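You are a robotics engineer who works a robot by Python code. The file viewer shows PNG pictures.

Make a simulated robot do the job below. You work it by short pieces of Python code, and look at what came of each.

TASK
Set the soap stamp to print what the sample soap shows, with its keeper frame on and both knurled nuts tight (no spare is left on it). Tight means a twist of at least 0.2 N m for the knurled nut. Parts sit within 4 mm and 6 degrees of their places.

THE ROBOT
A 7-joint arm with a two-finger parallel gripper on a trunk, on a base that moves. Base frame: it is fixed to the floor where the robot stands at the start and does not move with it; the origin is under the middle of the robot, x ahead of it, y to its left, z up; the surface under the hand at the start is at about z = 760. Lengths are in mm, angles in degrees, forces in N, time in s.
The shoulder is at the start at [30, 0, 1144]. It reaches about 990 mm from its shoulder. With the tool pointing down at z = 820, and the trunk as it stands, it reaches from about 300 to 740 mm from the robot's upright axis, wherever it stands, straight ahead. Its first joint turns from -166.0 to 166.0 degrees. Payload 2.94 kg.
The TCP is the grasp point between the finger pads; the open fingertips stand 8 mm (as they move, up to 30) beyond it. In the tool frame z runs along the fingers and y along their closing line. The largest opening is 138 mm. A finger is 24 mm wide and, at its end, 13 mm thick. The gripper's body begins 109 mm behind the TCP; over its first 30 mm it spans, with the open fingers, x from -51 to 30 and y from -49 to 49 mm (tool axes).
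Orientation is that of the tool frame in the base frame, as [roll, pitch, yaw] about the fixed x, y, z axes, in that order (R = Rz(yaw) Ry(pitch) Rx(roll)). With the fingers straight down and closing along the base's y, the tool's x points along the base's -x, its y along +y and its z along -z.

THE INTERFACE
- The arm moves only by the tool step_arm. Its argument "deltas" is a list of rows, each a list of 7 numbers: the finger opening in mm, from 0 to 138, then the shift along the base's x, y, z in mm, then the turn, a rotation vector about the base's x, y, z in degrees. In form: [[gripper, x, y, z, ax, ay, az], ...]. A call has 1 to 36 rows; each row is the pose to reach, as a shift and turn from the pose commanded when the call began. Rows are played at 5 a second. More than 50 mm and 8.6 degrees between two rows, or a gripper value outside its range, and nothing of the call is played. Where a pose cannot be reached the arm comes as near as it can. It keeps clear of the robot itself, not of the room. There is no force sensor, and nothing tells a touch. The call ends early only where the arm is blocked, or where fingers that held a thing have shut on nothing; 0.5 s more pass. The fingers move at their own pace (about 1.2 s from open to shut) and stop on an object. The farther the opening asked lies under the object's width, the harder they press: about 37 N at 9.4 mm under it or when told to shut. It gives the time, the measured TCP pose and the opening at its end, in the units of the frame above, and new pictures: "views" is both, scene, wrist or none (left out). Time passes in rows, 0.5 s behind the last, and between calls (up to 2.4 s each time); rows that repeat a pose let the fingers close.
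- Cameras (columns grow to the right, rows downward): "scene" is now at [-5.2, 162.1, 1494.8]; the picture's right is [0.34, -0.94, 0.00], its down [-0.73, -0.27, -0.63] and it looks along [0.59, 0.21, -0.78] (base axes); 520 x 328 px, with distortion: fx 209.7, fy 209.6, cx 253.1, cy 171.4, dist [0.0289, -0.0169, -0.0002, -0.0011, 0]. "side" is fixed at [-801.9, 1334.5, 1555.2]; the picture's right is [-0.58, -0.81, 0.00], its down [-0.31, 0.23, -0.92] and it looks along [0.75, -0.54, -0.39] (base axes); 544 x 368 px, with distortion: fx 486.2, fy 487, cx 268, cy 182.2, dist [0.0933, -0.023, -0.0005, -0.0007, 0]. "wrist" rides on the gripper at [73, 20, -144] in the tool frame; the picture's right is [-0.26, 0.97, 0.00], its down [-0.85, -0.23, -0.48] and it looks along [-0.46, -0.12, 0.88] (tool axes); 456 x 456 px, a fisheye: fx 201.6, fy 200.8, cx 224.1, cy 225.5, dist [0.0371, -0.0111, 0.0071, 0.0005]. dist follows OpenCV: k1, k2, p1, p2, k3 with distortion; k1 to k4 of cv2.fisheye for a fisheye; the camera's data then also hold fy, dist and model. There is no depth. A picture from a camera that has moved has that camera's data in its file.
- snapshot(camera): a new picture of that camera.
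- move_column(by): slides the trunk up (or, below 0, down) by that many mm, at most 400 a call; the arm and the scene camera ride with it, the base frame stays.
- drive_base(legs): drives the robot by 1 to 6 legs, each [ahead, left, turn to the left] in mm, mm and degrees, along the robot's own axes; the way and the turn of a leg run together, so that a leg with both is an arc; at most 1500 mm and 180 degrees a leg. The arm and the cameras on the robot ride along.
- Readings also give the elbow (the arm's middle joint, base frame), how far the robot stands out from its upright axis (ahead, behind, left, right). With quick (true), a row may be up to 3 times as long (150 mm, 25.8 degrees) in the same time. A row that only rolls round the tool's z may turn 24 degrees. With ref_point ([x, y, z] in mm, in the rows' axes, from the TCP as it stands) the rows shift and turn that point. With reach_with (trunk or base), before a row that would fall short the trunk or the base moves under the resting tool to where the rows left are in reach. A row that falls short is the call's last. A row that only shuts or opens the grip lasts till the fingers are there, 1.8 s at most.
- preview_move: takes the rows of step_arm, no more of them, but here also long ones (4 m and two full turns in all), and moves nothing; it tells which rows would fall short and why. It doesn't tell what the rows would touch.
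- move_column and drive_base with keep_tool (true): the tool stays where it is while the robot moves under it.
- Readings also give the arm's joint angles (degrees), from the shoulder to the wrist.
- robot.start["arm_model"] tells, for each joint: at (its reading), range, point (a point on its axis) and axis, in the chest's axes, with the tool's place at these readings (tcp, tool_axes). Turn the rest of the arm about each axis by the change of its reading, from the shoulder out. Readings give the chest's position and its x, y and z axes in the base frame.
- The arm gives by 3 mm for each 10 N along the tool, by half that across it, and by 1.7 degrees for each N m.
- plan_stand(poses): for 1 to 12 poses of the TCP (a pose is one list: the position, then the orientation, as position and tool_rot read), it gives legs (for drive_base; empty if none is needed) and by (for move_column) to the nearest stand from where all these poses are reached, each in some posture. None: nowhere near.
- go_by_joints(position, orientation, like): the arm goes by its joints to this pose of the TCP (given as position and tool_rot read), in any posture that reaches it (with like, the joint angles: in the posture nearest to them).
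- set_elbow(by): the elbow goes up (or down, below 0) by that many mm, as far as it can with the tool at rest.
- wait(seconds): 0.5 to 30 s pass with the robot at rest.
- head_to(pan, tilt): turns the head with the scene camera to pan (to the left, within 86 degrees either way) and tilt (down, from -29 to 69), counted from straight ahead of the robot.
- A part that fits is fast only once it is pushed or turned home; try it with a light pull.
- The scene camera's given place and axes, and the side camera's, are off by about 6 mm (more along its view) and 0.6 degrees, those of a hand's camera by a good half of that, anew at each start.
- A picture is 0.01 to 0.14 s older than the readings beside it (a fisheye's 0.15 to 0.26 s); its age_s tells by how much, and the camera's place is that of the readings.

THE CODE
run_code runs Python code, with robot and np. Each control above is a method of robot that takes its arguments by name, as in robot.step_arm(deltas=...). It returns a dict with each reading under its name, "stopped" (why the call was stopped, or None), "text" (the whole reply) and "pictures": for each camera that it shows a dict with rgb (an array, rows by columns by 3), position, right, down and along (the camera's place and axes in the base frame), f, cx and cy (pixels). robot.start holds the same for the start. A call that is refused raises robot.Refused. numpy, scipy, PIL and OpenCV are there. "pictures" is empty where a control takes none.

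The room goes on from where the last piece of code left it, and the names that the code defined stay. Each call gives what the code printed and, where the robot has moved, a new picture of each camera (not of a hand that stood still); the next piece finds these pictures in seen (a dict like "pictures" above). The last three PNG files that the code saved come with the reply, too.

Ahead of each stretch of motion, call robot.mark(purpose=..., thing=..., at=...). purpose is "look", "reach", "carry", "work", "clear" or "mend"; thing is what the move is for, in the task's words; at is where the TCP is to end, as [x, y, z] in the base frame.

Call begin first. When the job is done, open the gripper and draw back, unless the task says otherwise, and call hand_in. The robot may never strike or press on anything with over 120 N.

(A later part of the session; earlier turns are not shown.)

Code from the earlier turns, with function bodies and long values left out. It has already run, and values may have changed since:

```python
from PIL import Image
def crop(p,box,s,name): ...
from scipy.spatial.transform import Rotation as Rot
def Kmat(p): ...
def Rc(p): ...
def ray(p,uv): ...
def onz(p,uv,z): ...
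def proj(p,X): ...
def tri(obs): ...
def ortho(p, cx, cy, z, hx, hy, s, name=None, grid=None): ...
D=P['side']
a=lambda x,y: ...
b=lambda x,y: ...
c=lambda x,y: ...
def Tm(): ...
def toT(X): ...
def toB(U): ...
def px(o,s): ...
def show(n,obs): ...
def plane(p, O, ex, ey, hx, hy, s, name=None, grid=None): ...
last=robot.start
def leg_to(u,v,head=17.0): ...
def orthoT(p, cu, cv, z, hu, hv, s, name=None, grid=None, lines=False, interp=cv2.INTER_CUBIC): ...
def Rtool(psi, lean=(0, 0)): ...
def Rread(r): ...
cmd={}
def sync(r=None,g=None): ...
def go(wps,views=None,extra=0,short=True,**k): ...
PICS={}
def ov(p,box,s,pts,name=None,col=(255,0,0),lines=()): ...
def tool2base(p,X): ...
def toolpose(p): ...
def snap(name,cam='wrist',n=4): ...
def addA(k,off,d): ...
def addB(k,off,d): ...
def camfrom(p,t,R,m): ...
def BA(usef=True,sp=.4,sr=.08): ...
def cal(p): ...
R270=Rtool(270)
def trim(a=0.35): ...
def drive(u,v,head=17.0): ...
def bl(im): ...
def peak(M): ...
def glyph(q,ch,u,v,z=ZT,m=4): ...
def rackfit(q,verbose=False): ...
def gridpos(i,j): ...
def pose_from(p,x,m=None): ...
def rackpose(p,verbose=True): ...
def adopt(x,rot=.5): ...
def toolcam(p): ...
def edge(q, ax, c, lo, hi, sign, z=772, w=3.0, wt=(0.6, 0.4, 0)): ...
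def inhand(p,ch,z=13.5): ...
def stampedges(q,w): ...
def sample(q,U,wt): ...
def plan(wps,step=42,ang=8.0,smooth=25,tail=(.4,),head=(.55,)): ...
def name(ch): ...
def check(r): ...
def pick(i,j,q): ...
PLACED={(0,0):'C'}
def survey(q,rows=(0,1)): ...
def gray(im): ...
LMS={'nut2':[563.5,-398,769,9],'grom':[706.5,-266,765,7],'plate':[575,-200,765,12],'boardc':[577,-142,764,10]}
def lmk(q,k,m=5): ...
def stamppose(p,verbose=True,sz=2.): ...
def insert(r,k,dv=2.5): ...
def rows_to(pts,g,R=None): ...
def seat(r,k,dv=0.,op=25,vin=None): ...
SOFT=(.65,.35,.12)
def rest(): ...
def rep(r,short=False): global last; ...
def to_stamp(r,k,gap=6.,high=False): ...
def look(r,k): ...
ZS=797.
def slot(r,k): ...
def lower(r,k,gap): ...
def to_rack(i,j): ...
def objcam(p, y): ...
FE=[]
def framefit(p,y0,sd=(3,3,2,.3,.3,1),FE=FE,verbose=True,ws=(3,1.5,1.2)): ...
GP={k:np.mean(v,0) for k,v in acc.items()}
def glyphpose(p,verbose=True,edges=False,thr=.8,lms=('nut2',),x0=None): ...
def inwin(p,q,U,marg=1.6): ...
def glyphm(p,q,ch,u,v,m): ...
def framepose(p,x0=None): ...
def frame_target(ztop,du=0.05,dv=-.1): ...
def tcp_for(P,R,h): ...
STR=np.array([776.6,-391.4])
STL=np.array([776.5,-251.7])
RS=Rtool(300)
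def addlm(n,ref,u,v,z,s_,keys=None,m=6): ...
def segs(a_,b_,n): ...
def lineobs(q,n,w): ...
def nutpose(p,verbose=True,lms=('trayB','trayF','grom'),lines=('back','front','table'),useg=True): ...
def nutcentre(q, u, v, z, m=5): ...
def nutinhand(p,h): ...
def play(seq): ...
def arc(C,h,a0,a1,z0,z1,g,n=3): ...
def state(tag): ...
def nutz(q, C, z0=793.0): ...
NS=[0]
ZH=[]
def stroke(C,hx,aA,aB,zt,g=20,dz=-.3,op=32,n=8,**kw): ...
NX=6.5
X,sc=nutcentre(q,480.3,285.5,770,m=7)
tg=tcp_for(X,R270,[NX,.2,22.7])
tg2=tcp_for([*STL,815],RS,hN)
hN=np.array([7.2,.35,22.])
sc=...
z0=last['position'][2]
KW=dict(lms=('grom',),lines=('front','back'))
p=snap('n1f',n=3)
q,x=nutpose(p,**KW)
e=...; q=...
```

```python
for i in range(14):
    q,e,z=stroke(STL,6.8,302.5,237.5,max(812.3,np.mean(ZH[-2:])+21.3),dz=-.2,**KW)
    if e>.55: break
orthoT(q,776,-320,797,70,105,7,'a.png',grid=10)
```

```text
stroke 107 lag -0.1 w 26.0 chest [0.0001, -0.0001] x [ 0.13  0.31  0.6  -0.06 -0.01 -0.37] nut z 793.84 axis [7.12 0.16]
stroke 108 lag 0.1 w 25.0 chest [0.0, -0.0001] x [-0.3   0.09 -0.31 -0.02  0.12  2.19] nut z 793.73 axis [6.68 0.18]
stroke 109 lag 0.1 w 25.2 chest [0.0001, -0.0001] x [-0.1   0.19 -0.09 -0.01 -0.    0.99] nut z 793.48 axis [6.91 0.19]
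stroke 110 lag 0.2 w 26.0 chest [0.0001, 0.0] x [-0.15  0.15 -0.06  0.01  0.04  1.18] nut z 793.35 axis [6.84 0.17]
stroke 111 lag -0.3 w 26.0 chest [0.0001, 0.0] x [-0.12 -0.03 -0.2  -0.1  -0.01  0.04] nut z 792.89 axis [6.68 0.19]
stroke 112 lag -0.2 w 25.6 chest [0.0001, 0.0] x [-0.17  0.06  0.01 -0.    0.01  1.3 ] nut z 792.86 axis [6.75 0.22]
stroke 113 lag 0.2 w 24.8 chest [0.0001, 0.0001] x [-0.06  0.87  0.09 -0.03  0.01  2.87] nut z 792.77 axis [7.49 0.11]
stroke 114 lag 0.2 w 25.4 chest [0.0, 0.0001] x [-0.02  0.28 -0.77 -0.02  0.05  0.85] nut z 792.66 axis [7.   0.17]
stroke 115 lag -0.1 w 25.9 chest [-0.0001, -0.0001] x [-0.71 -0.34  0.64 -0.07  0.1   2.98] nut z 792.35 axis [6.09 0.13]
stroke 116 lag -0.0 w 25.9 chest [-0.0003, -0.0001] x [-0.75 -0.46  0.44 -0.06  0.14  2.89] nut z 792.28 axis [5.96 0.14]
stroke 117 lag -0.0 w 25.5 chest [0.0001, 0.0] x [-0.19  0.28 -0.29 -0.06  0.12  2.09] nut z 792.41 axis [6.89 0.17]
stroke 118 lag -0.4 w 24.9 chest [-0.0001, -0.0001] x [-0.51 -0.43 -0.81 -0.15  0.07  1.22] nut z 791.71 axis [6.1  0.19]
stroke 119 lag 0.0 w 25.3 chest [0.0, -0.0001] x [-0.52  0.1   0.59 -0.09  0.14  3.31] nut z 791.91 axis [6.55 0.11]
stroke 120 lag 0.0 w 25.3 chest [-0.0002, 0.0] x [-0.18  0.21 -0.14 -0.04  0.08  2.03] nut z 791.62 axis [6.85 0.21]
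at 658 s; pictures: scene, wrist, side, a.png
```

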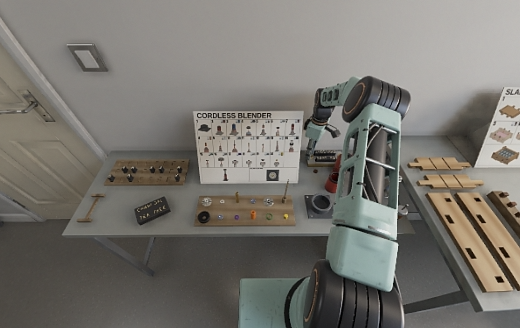

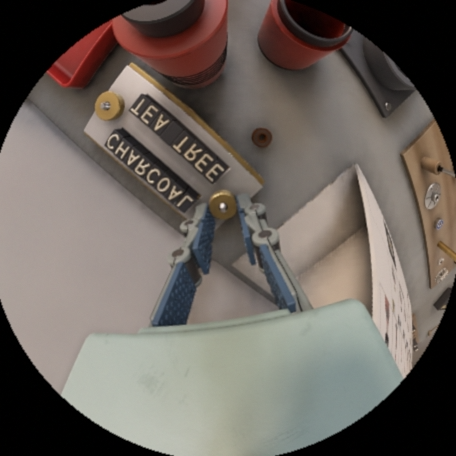

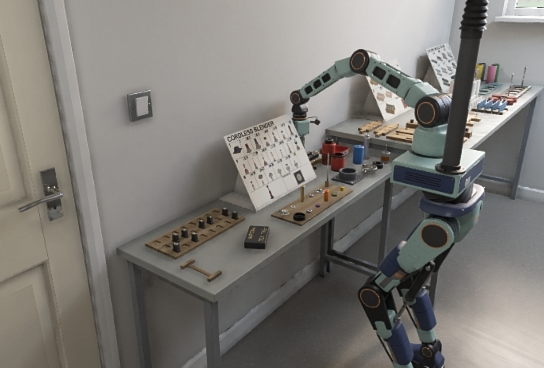

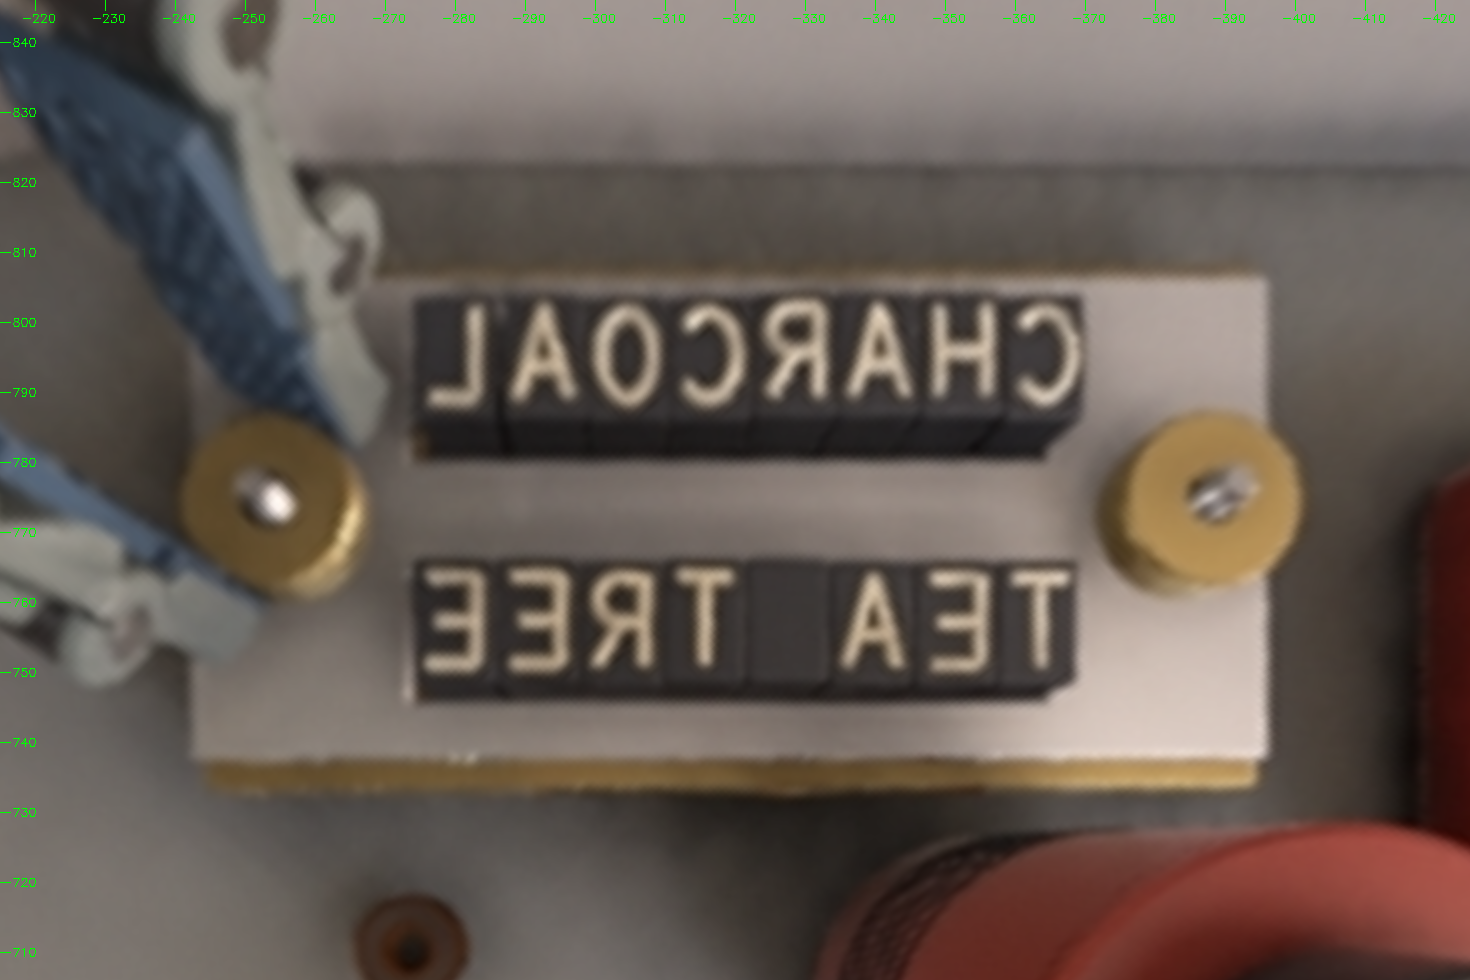

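```python
q,e,z=stroke(STL,6.3,301,239,812.8,g=13,dz=-.2,n=9,**KW)
h=np.array([6.3,.25,0]); zc=toT(cmd['p'])[2]
seq=[(toT(cmd['p']),cmd['R'],32)]+arc(STL,h,239,299,zc,812.6,32,8); seq+=[(seq[-1][0],seq[-1][1],13)]+arc(STL,h,299,285,812.6,812.6,13,2)
play(seq); state('285'); a_=285
while a_>244:
    play(arc(STL,h,a_,a_-7,812.6,812.6,13,2)); a_-=7; state(str(a_))
    if np.degrees((Rread(last)*cmd['R'].inv()).as_rotvec())[2]>.9: break
rest(); state('rest'); p=snap('t4'); q,x=nutpose(p,**KW); print(nutz(q,STL))
```

```text
stroke 121 lag 0.3 w 26.2 chest [-0.0004, -0.0002] x [-0.97 -0.98  0.44 -0.13  0.11  2.19] nut z 791.67 axis [4.9  0.11]
285 t 667.9 pos err [-0.69  0.94  0.6 ] rot err [0.04 0.22 0.2 ] w 25.3 chest [-0.0001, -0.0001, 1.0] j7 -102.4
278 t 668.5 pos err [-1.87 -0.2  -0.1 ] rot err [0.08 0.11 0.5 ] w 25.3 chest [-0.0004, -0.0003, 1.0] j7 -96.4
271 t 669.3 pos err [-1.44  0.24  0.2 ] rot err [-0.11  0.3   0.3 ] w 24.9 chest [-0.0004, -0.0002, 1.0] j7 -90.0
264 t 670.0 pos err [-1.62  0.54  0.1 ] rot err [-0.19  0.12  0.5 ] w 24.9 chest [0.0002, -0.0002, 1.0] j7 -83.9
257 t 670.7 pos err [-1.92  1.5  -0.1 ] rot err [-0.17  0.14  0.4 ] w 24.9 chest [-0.0002, -0.0001, 1.0] j7 -77.7
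250 t 671.3 pos err [-0.58  0.28  0.1 ] rot err [-0.19  0.07  1.  ] w 24.9 chest [-0.0001, -0.0004, 1.0] j7 -70.8
rest t 671.8 pos err [-0.58  0.28  0.1 ] rot err [-0.22  0.29  0.7 ] w 24.9 chest [-0.0001, -0.0001, 1.0] j7 -70.7
fit n 13 1 12 x [-0.12 -0.1   0.05  0.03  0.49  0.69] chi 0.65 tcp [ 778.76 -245.96  812.65]
(791.53, 0.26)
at 672 s; pictures: scene, wrist, side
```

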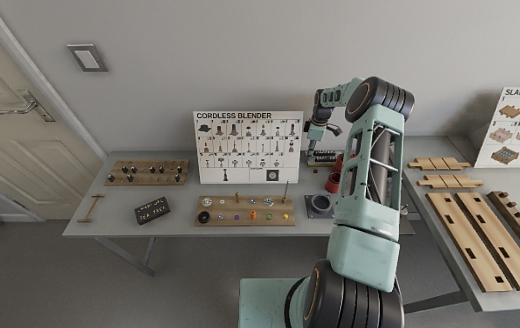

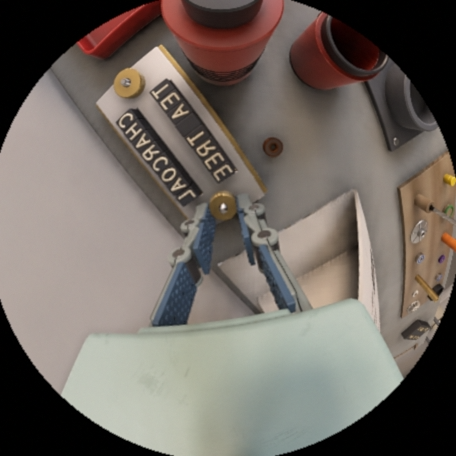

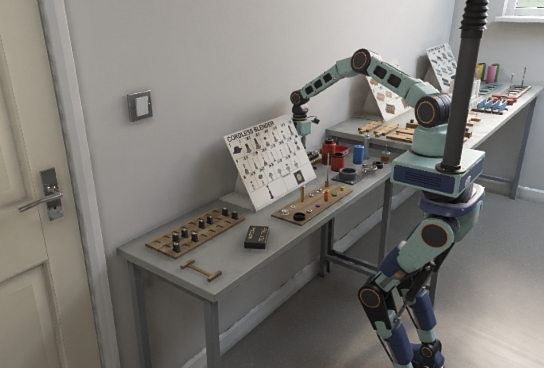

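```python
play(arc(STL,h,250,243,812.6,812.6,13,2)); state('243'); rest(); state('rest'); p=snap('t5'); q,x=nutpose(p,**KW)
robot.mark(purpose='clear',thing='second knurled nut',at=list(toB([700,-270,960])))
check(go([(None,None,32)])); state('open'); p=snap('t6'); q,x=nutpose(p,**KW); print(nutz(q,STL),nutz(q,STR))
```

```text
243 t 672.5 pos err [-1.42  0.14 -0.9 ] rot err [-0.13  0.18  1.3 ] w 25.1 chest [-0.0005, -0.0002, 1.0] j7 -65.0
rest t 673.0 pos err [-1.42  0.14 -0.9 ] rot err [-0.09  0.27  1.1 ] w 25.1 chest [-0.0004, -0.0001, 1.0] j7 -64.8
fit n 13 1 11 x [ 0.08  0.4  -0.05  0.05  0.17  0.89] chi 0.78 tcp [ 779.66 -245.8   812.55]
open t 673.8 pos err [ 1.12  2.29 -0.4 ] rot err [-0.13  0.18  0.1 ] w 32.6 chest [0.0, 0.0, 1.0] j7 -63.9
fit n 13 1 10 x [ 2.25  0.78  0.28 -0.03  0.12 -0.03] chi 0.44 tcp [ 781.84 -245.42  812.88]
(791.74, 0.44) (792.12, -0.34)
at 674 s; pictures: scene, wrist, side
```

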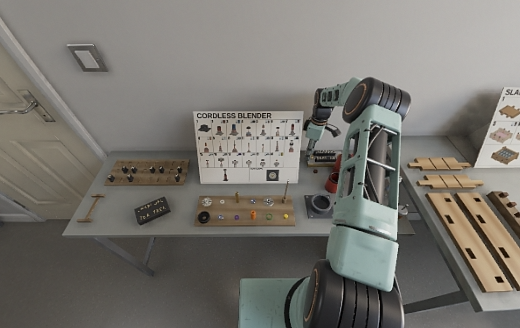

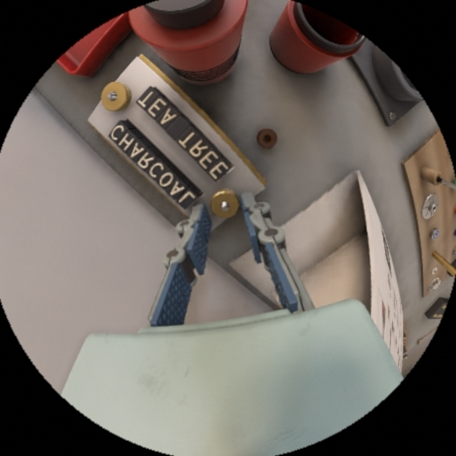

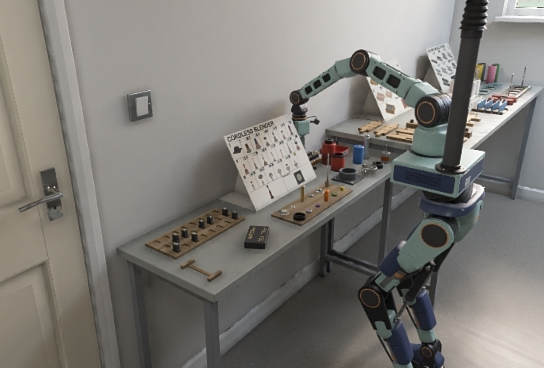

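```python
robot.mark(purpose='clear',thing='soap stamp',at=list(toB([640,-280,1010])))
u,v,z=toT(cmd['p'])
check(go([([u-1,v-1,850],None,None),([u-6,v-15,930],None,None),([710,-275,985],Rtool(255),None),([640,-280,1010],R270,138)],head=(.3,.7),tail=SOFT,short=False)); rest(); print(last['width'])
p=snap('end',n=6); q=cal(p)
a_=orthoT(nutpose(PICS['t6'],False,**KW)[0],776,-321,797,45,95,6)[:,::-1]
Image.fromarray(np.vstack([a_,orthoT(q,776,-321,790,50,95,6)])).save('a.png')
Image.fromarray(np.hstack([orthoT(cal(PICS[k]),650,-340,762,210,210,2,grid=50) for k in ('via0','end')])).save('b.png')
ps=snap('sdend','side',6)
A_=D['rgb'][100:310,110:420];B_=ps['rgb'][100:310,110:420]
Image.fromarray(np.vstack([np.hstack([A_,B_]),np.hstack([np.clip(np.abs(A_.astype(int)-B_)*4,0,255).astype(np.uint8),0*A_])])).resize((1860,1260),Image.BICUBIC).save('c.png')
y=framefit(PICS['n1c'],[62,-38,57,0,0,30],sd=(5,5,5,1,1,2),FE=[e for e in FE if abs(e[1])>37.9 and abs(e[1])!=49.8]+[(1,84.5,20,34,-1),(1,84.5,24,36,-1)],ws=(6,3,1.5)); qq=nutpose(PICS['n1c'],False,**KW)[0]; print(toT(qq['t']+qq['R'].apply(y[:3])))
```

```text
t 676.3 stopped None tcp uvz [ 639.58 -278.99 1010.2 ] rot [179.9, 0.2, -73.0] w 137.8 robot uv [ 116.93 -119.3 ] 16.8 chest z 1144.1
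  joints [38.7, 31.7, 28.7, 93.6, -16.9, 59.2, -95.0] elbow [ 328.15 -240.76 1432.  ]
137.8
frame in tool [ 62.27 -38.57  55.15  -0.05   0.06  25.65] n 5 {(0, -38.0): 0.2}
[ 839.38 -278.25  781.61]
at 677 s; pictures: scene, wrist, side, a.png, b.png, c.png
```

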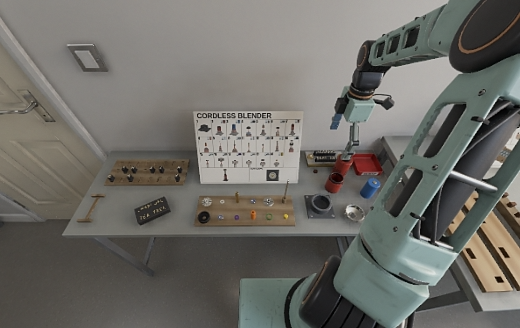

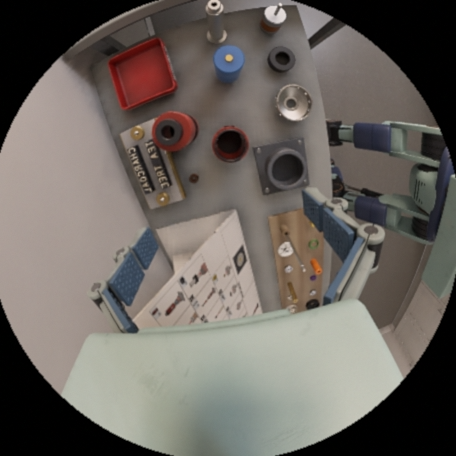

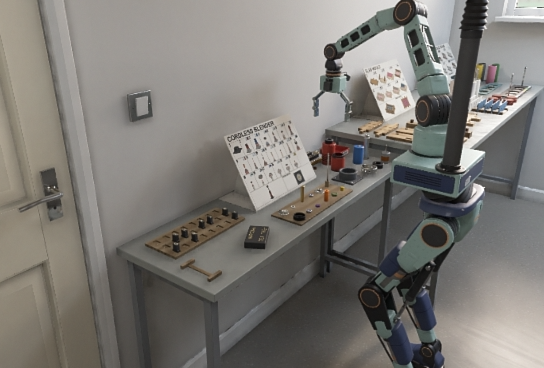

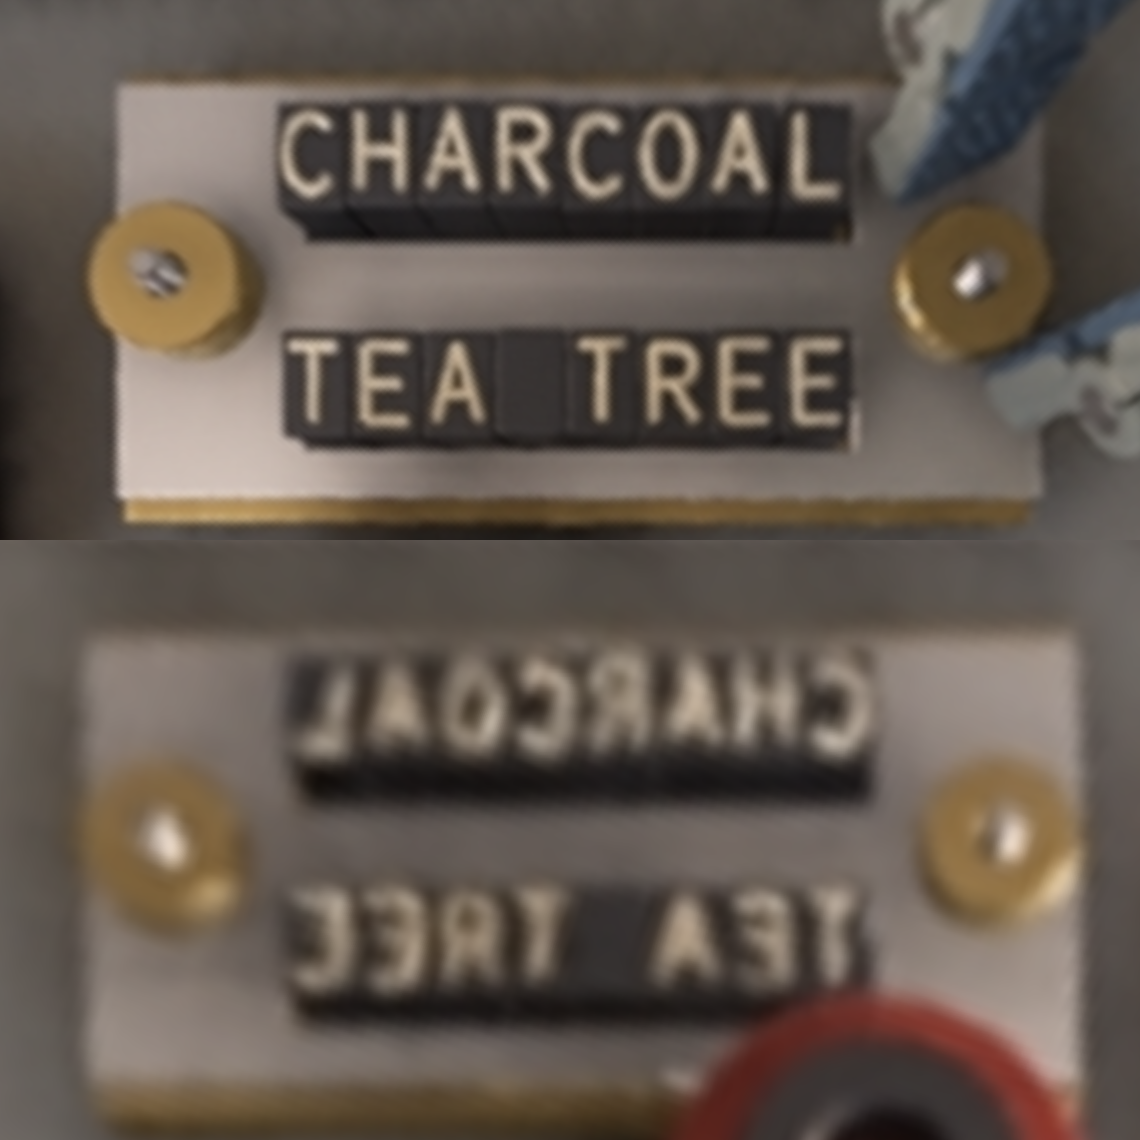

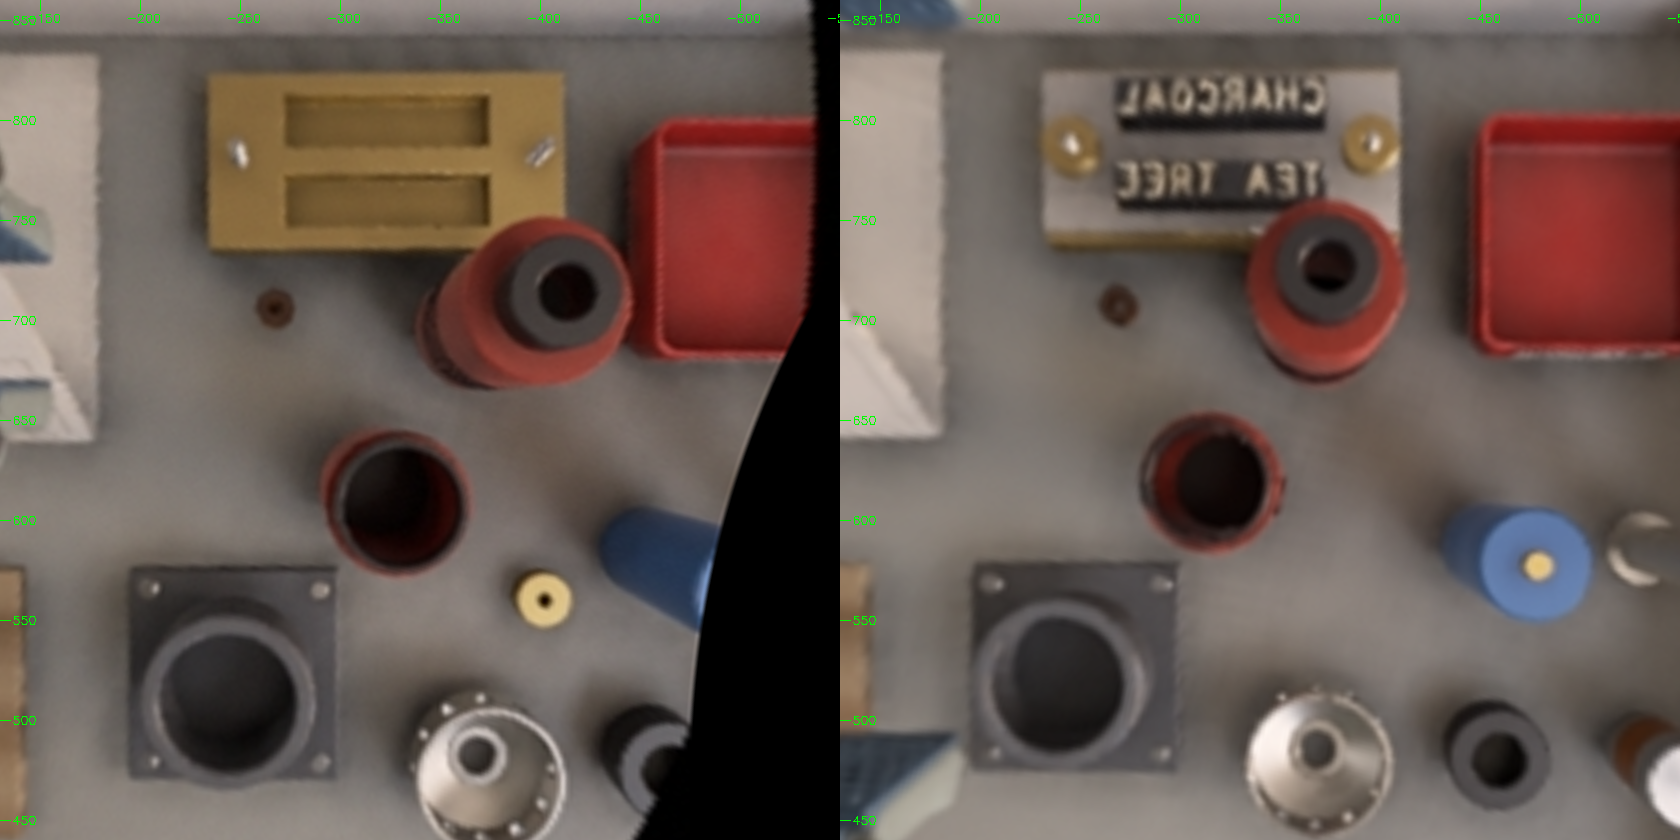

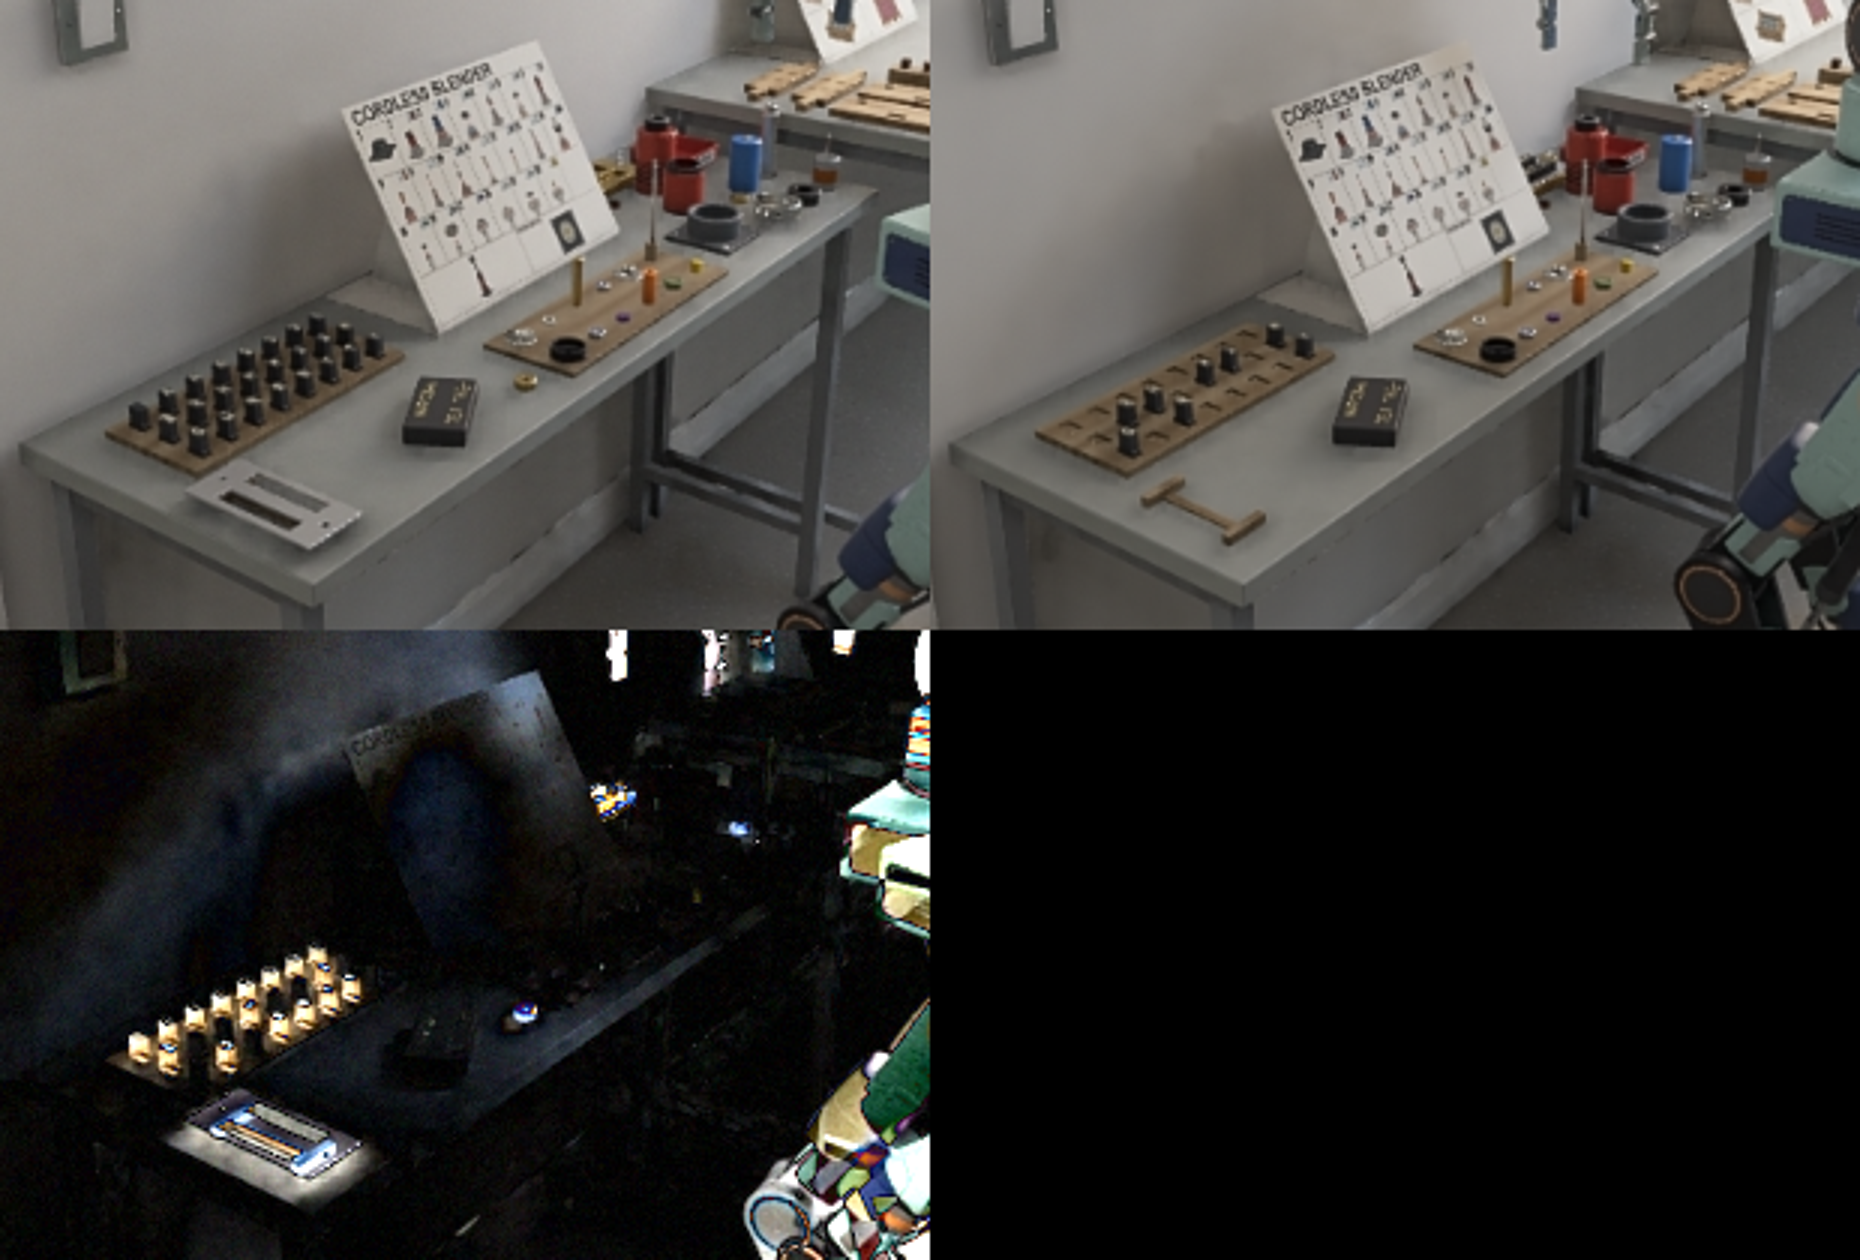

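Request:
hand_in()

```text
Handed in.
```

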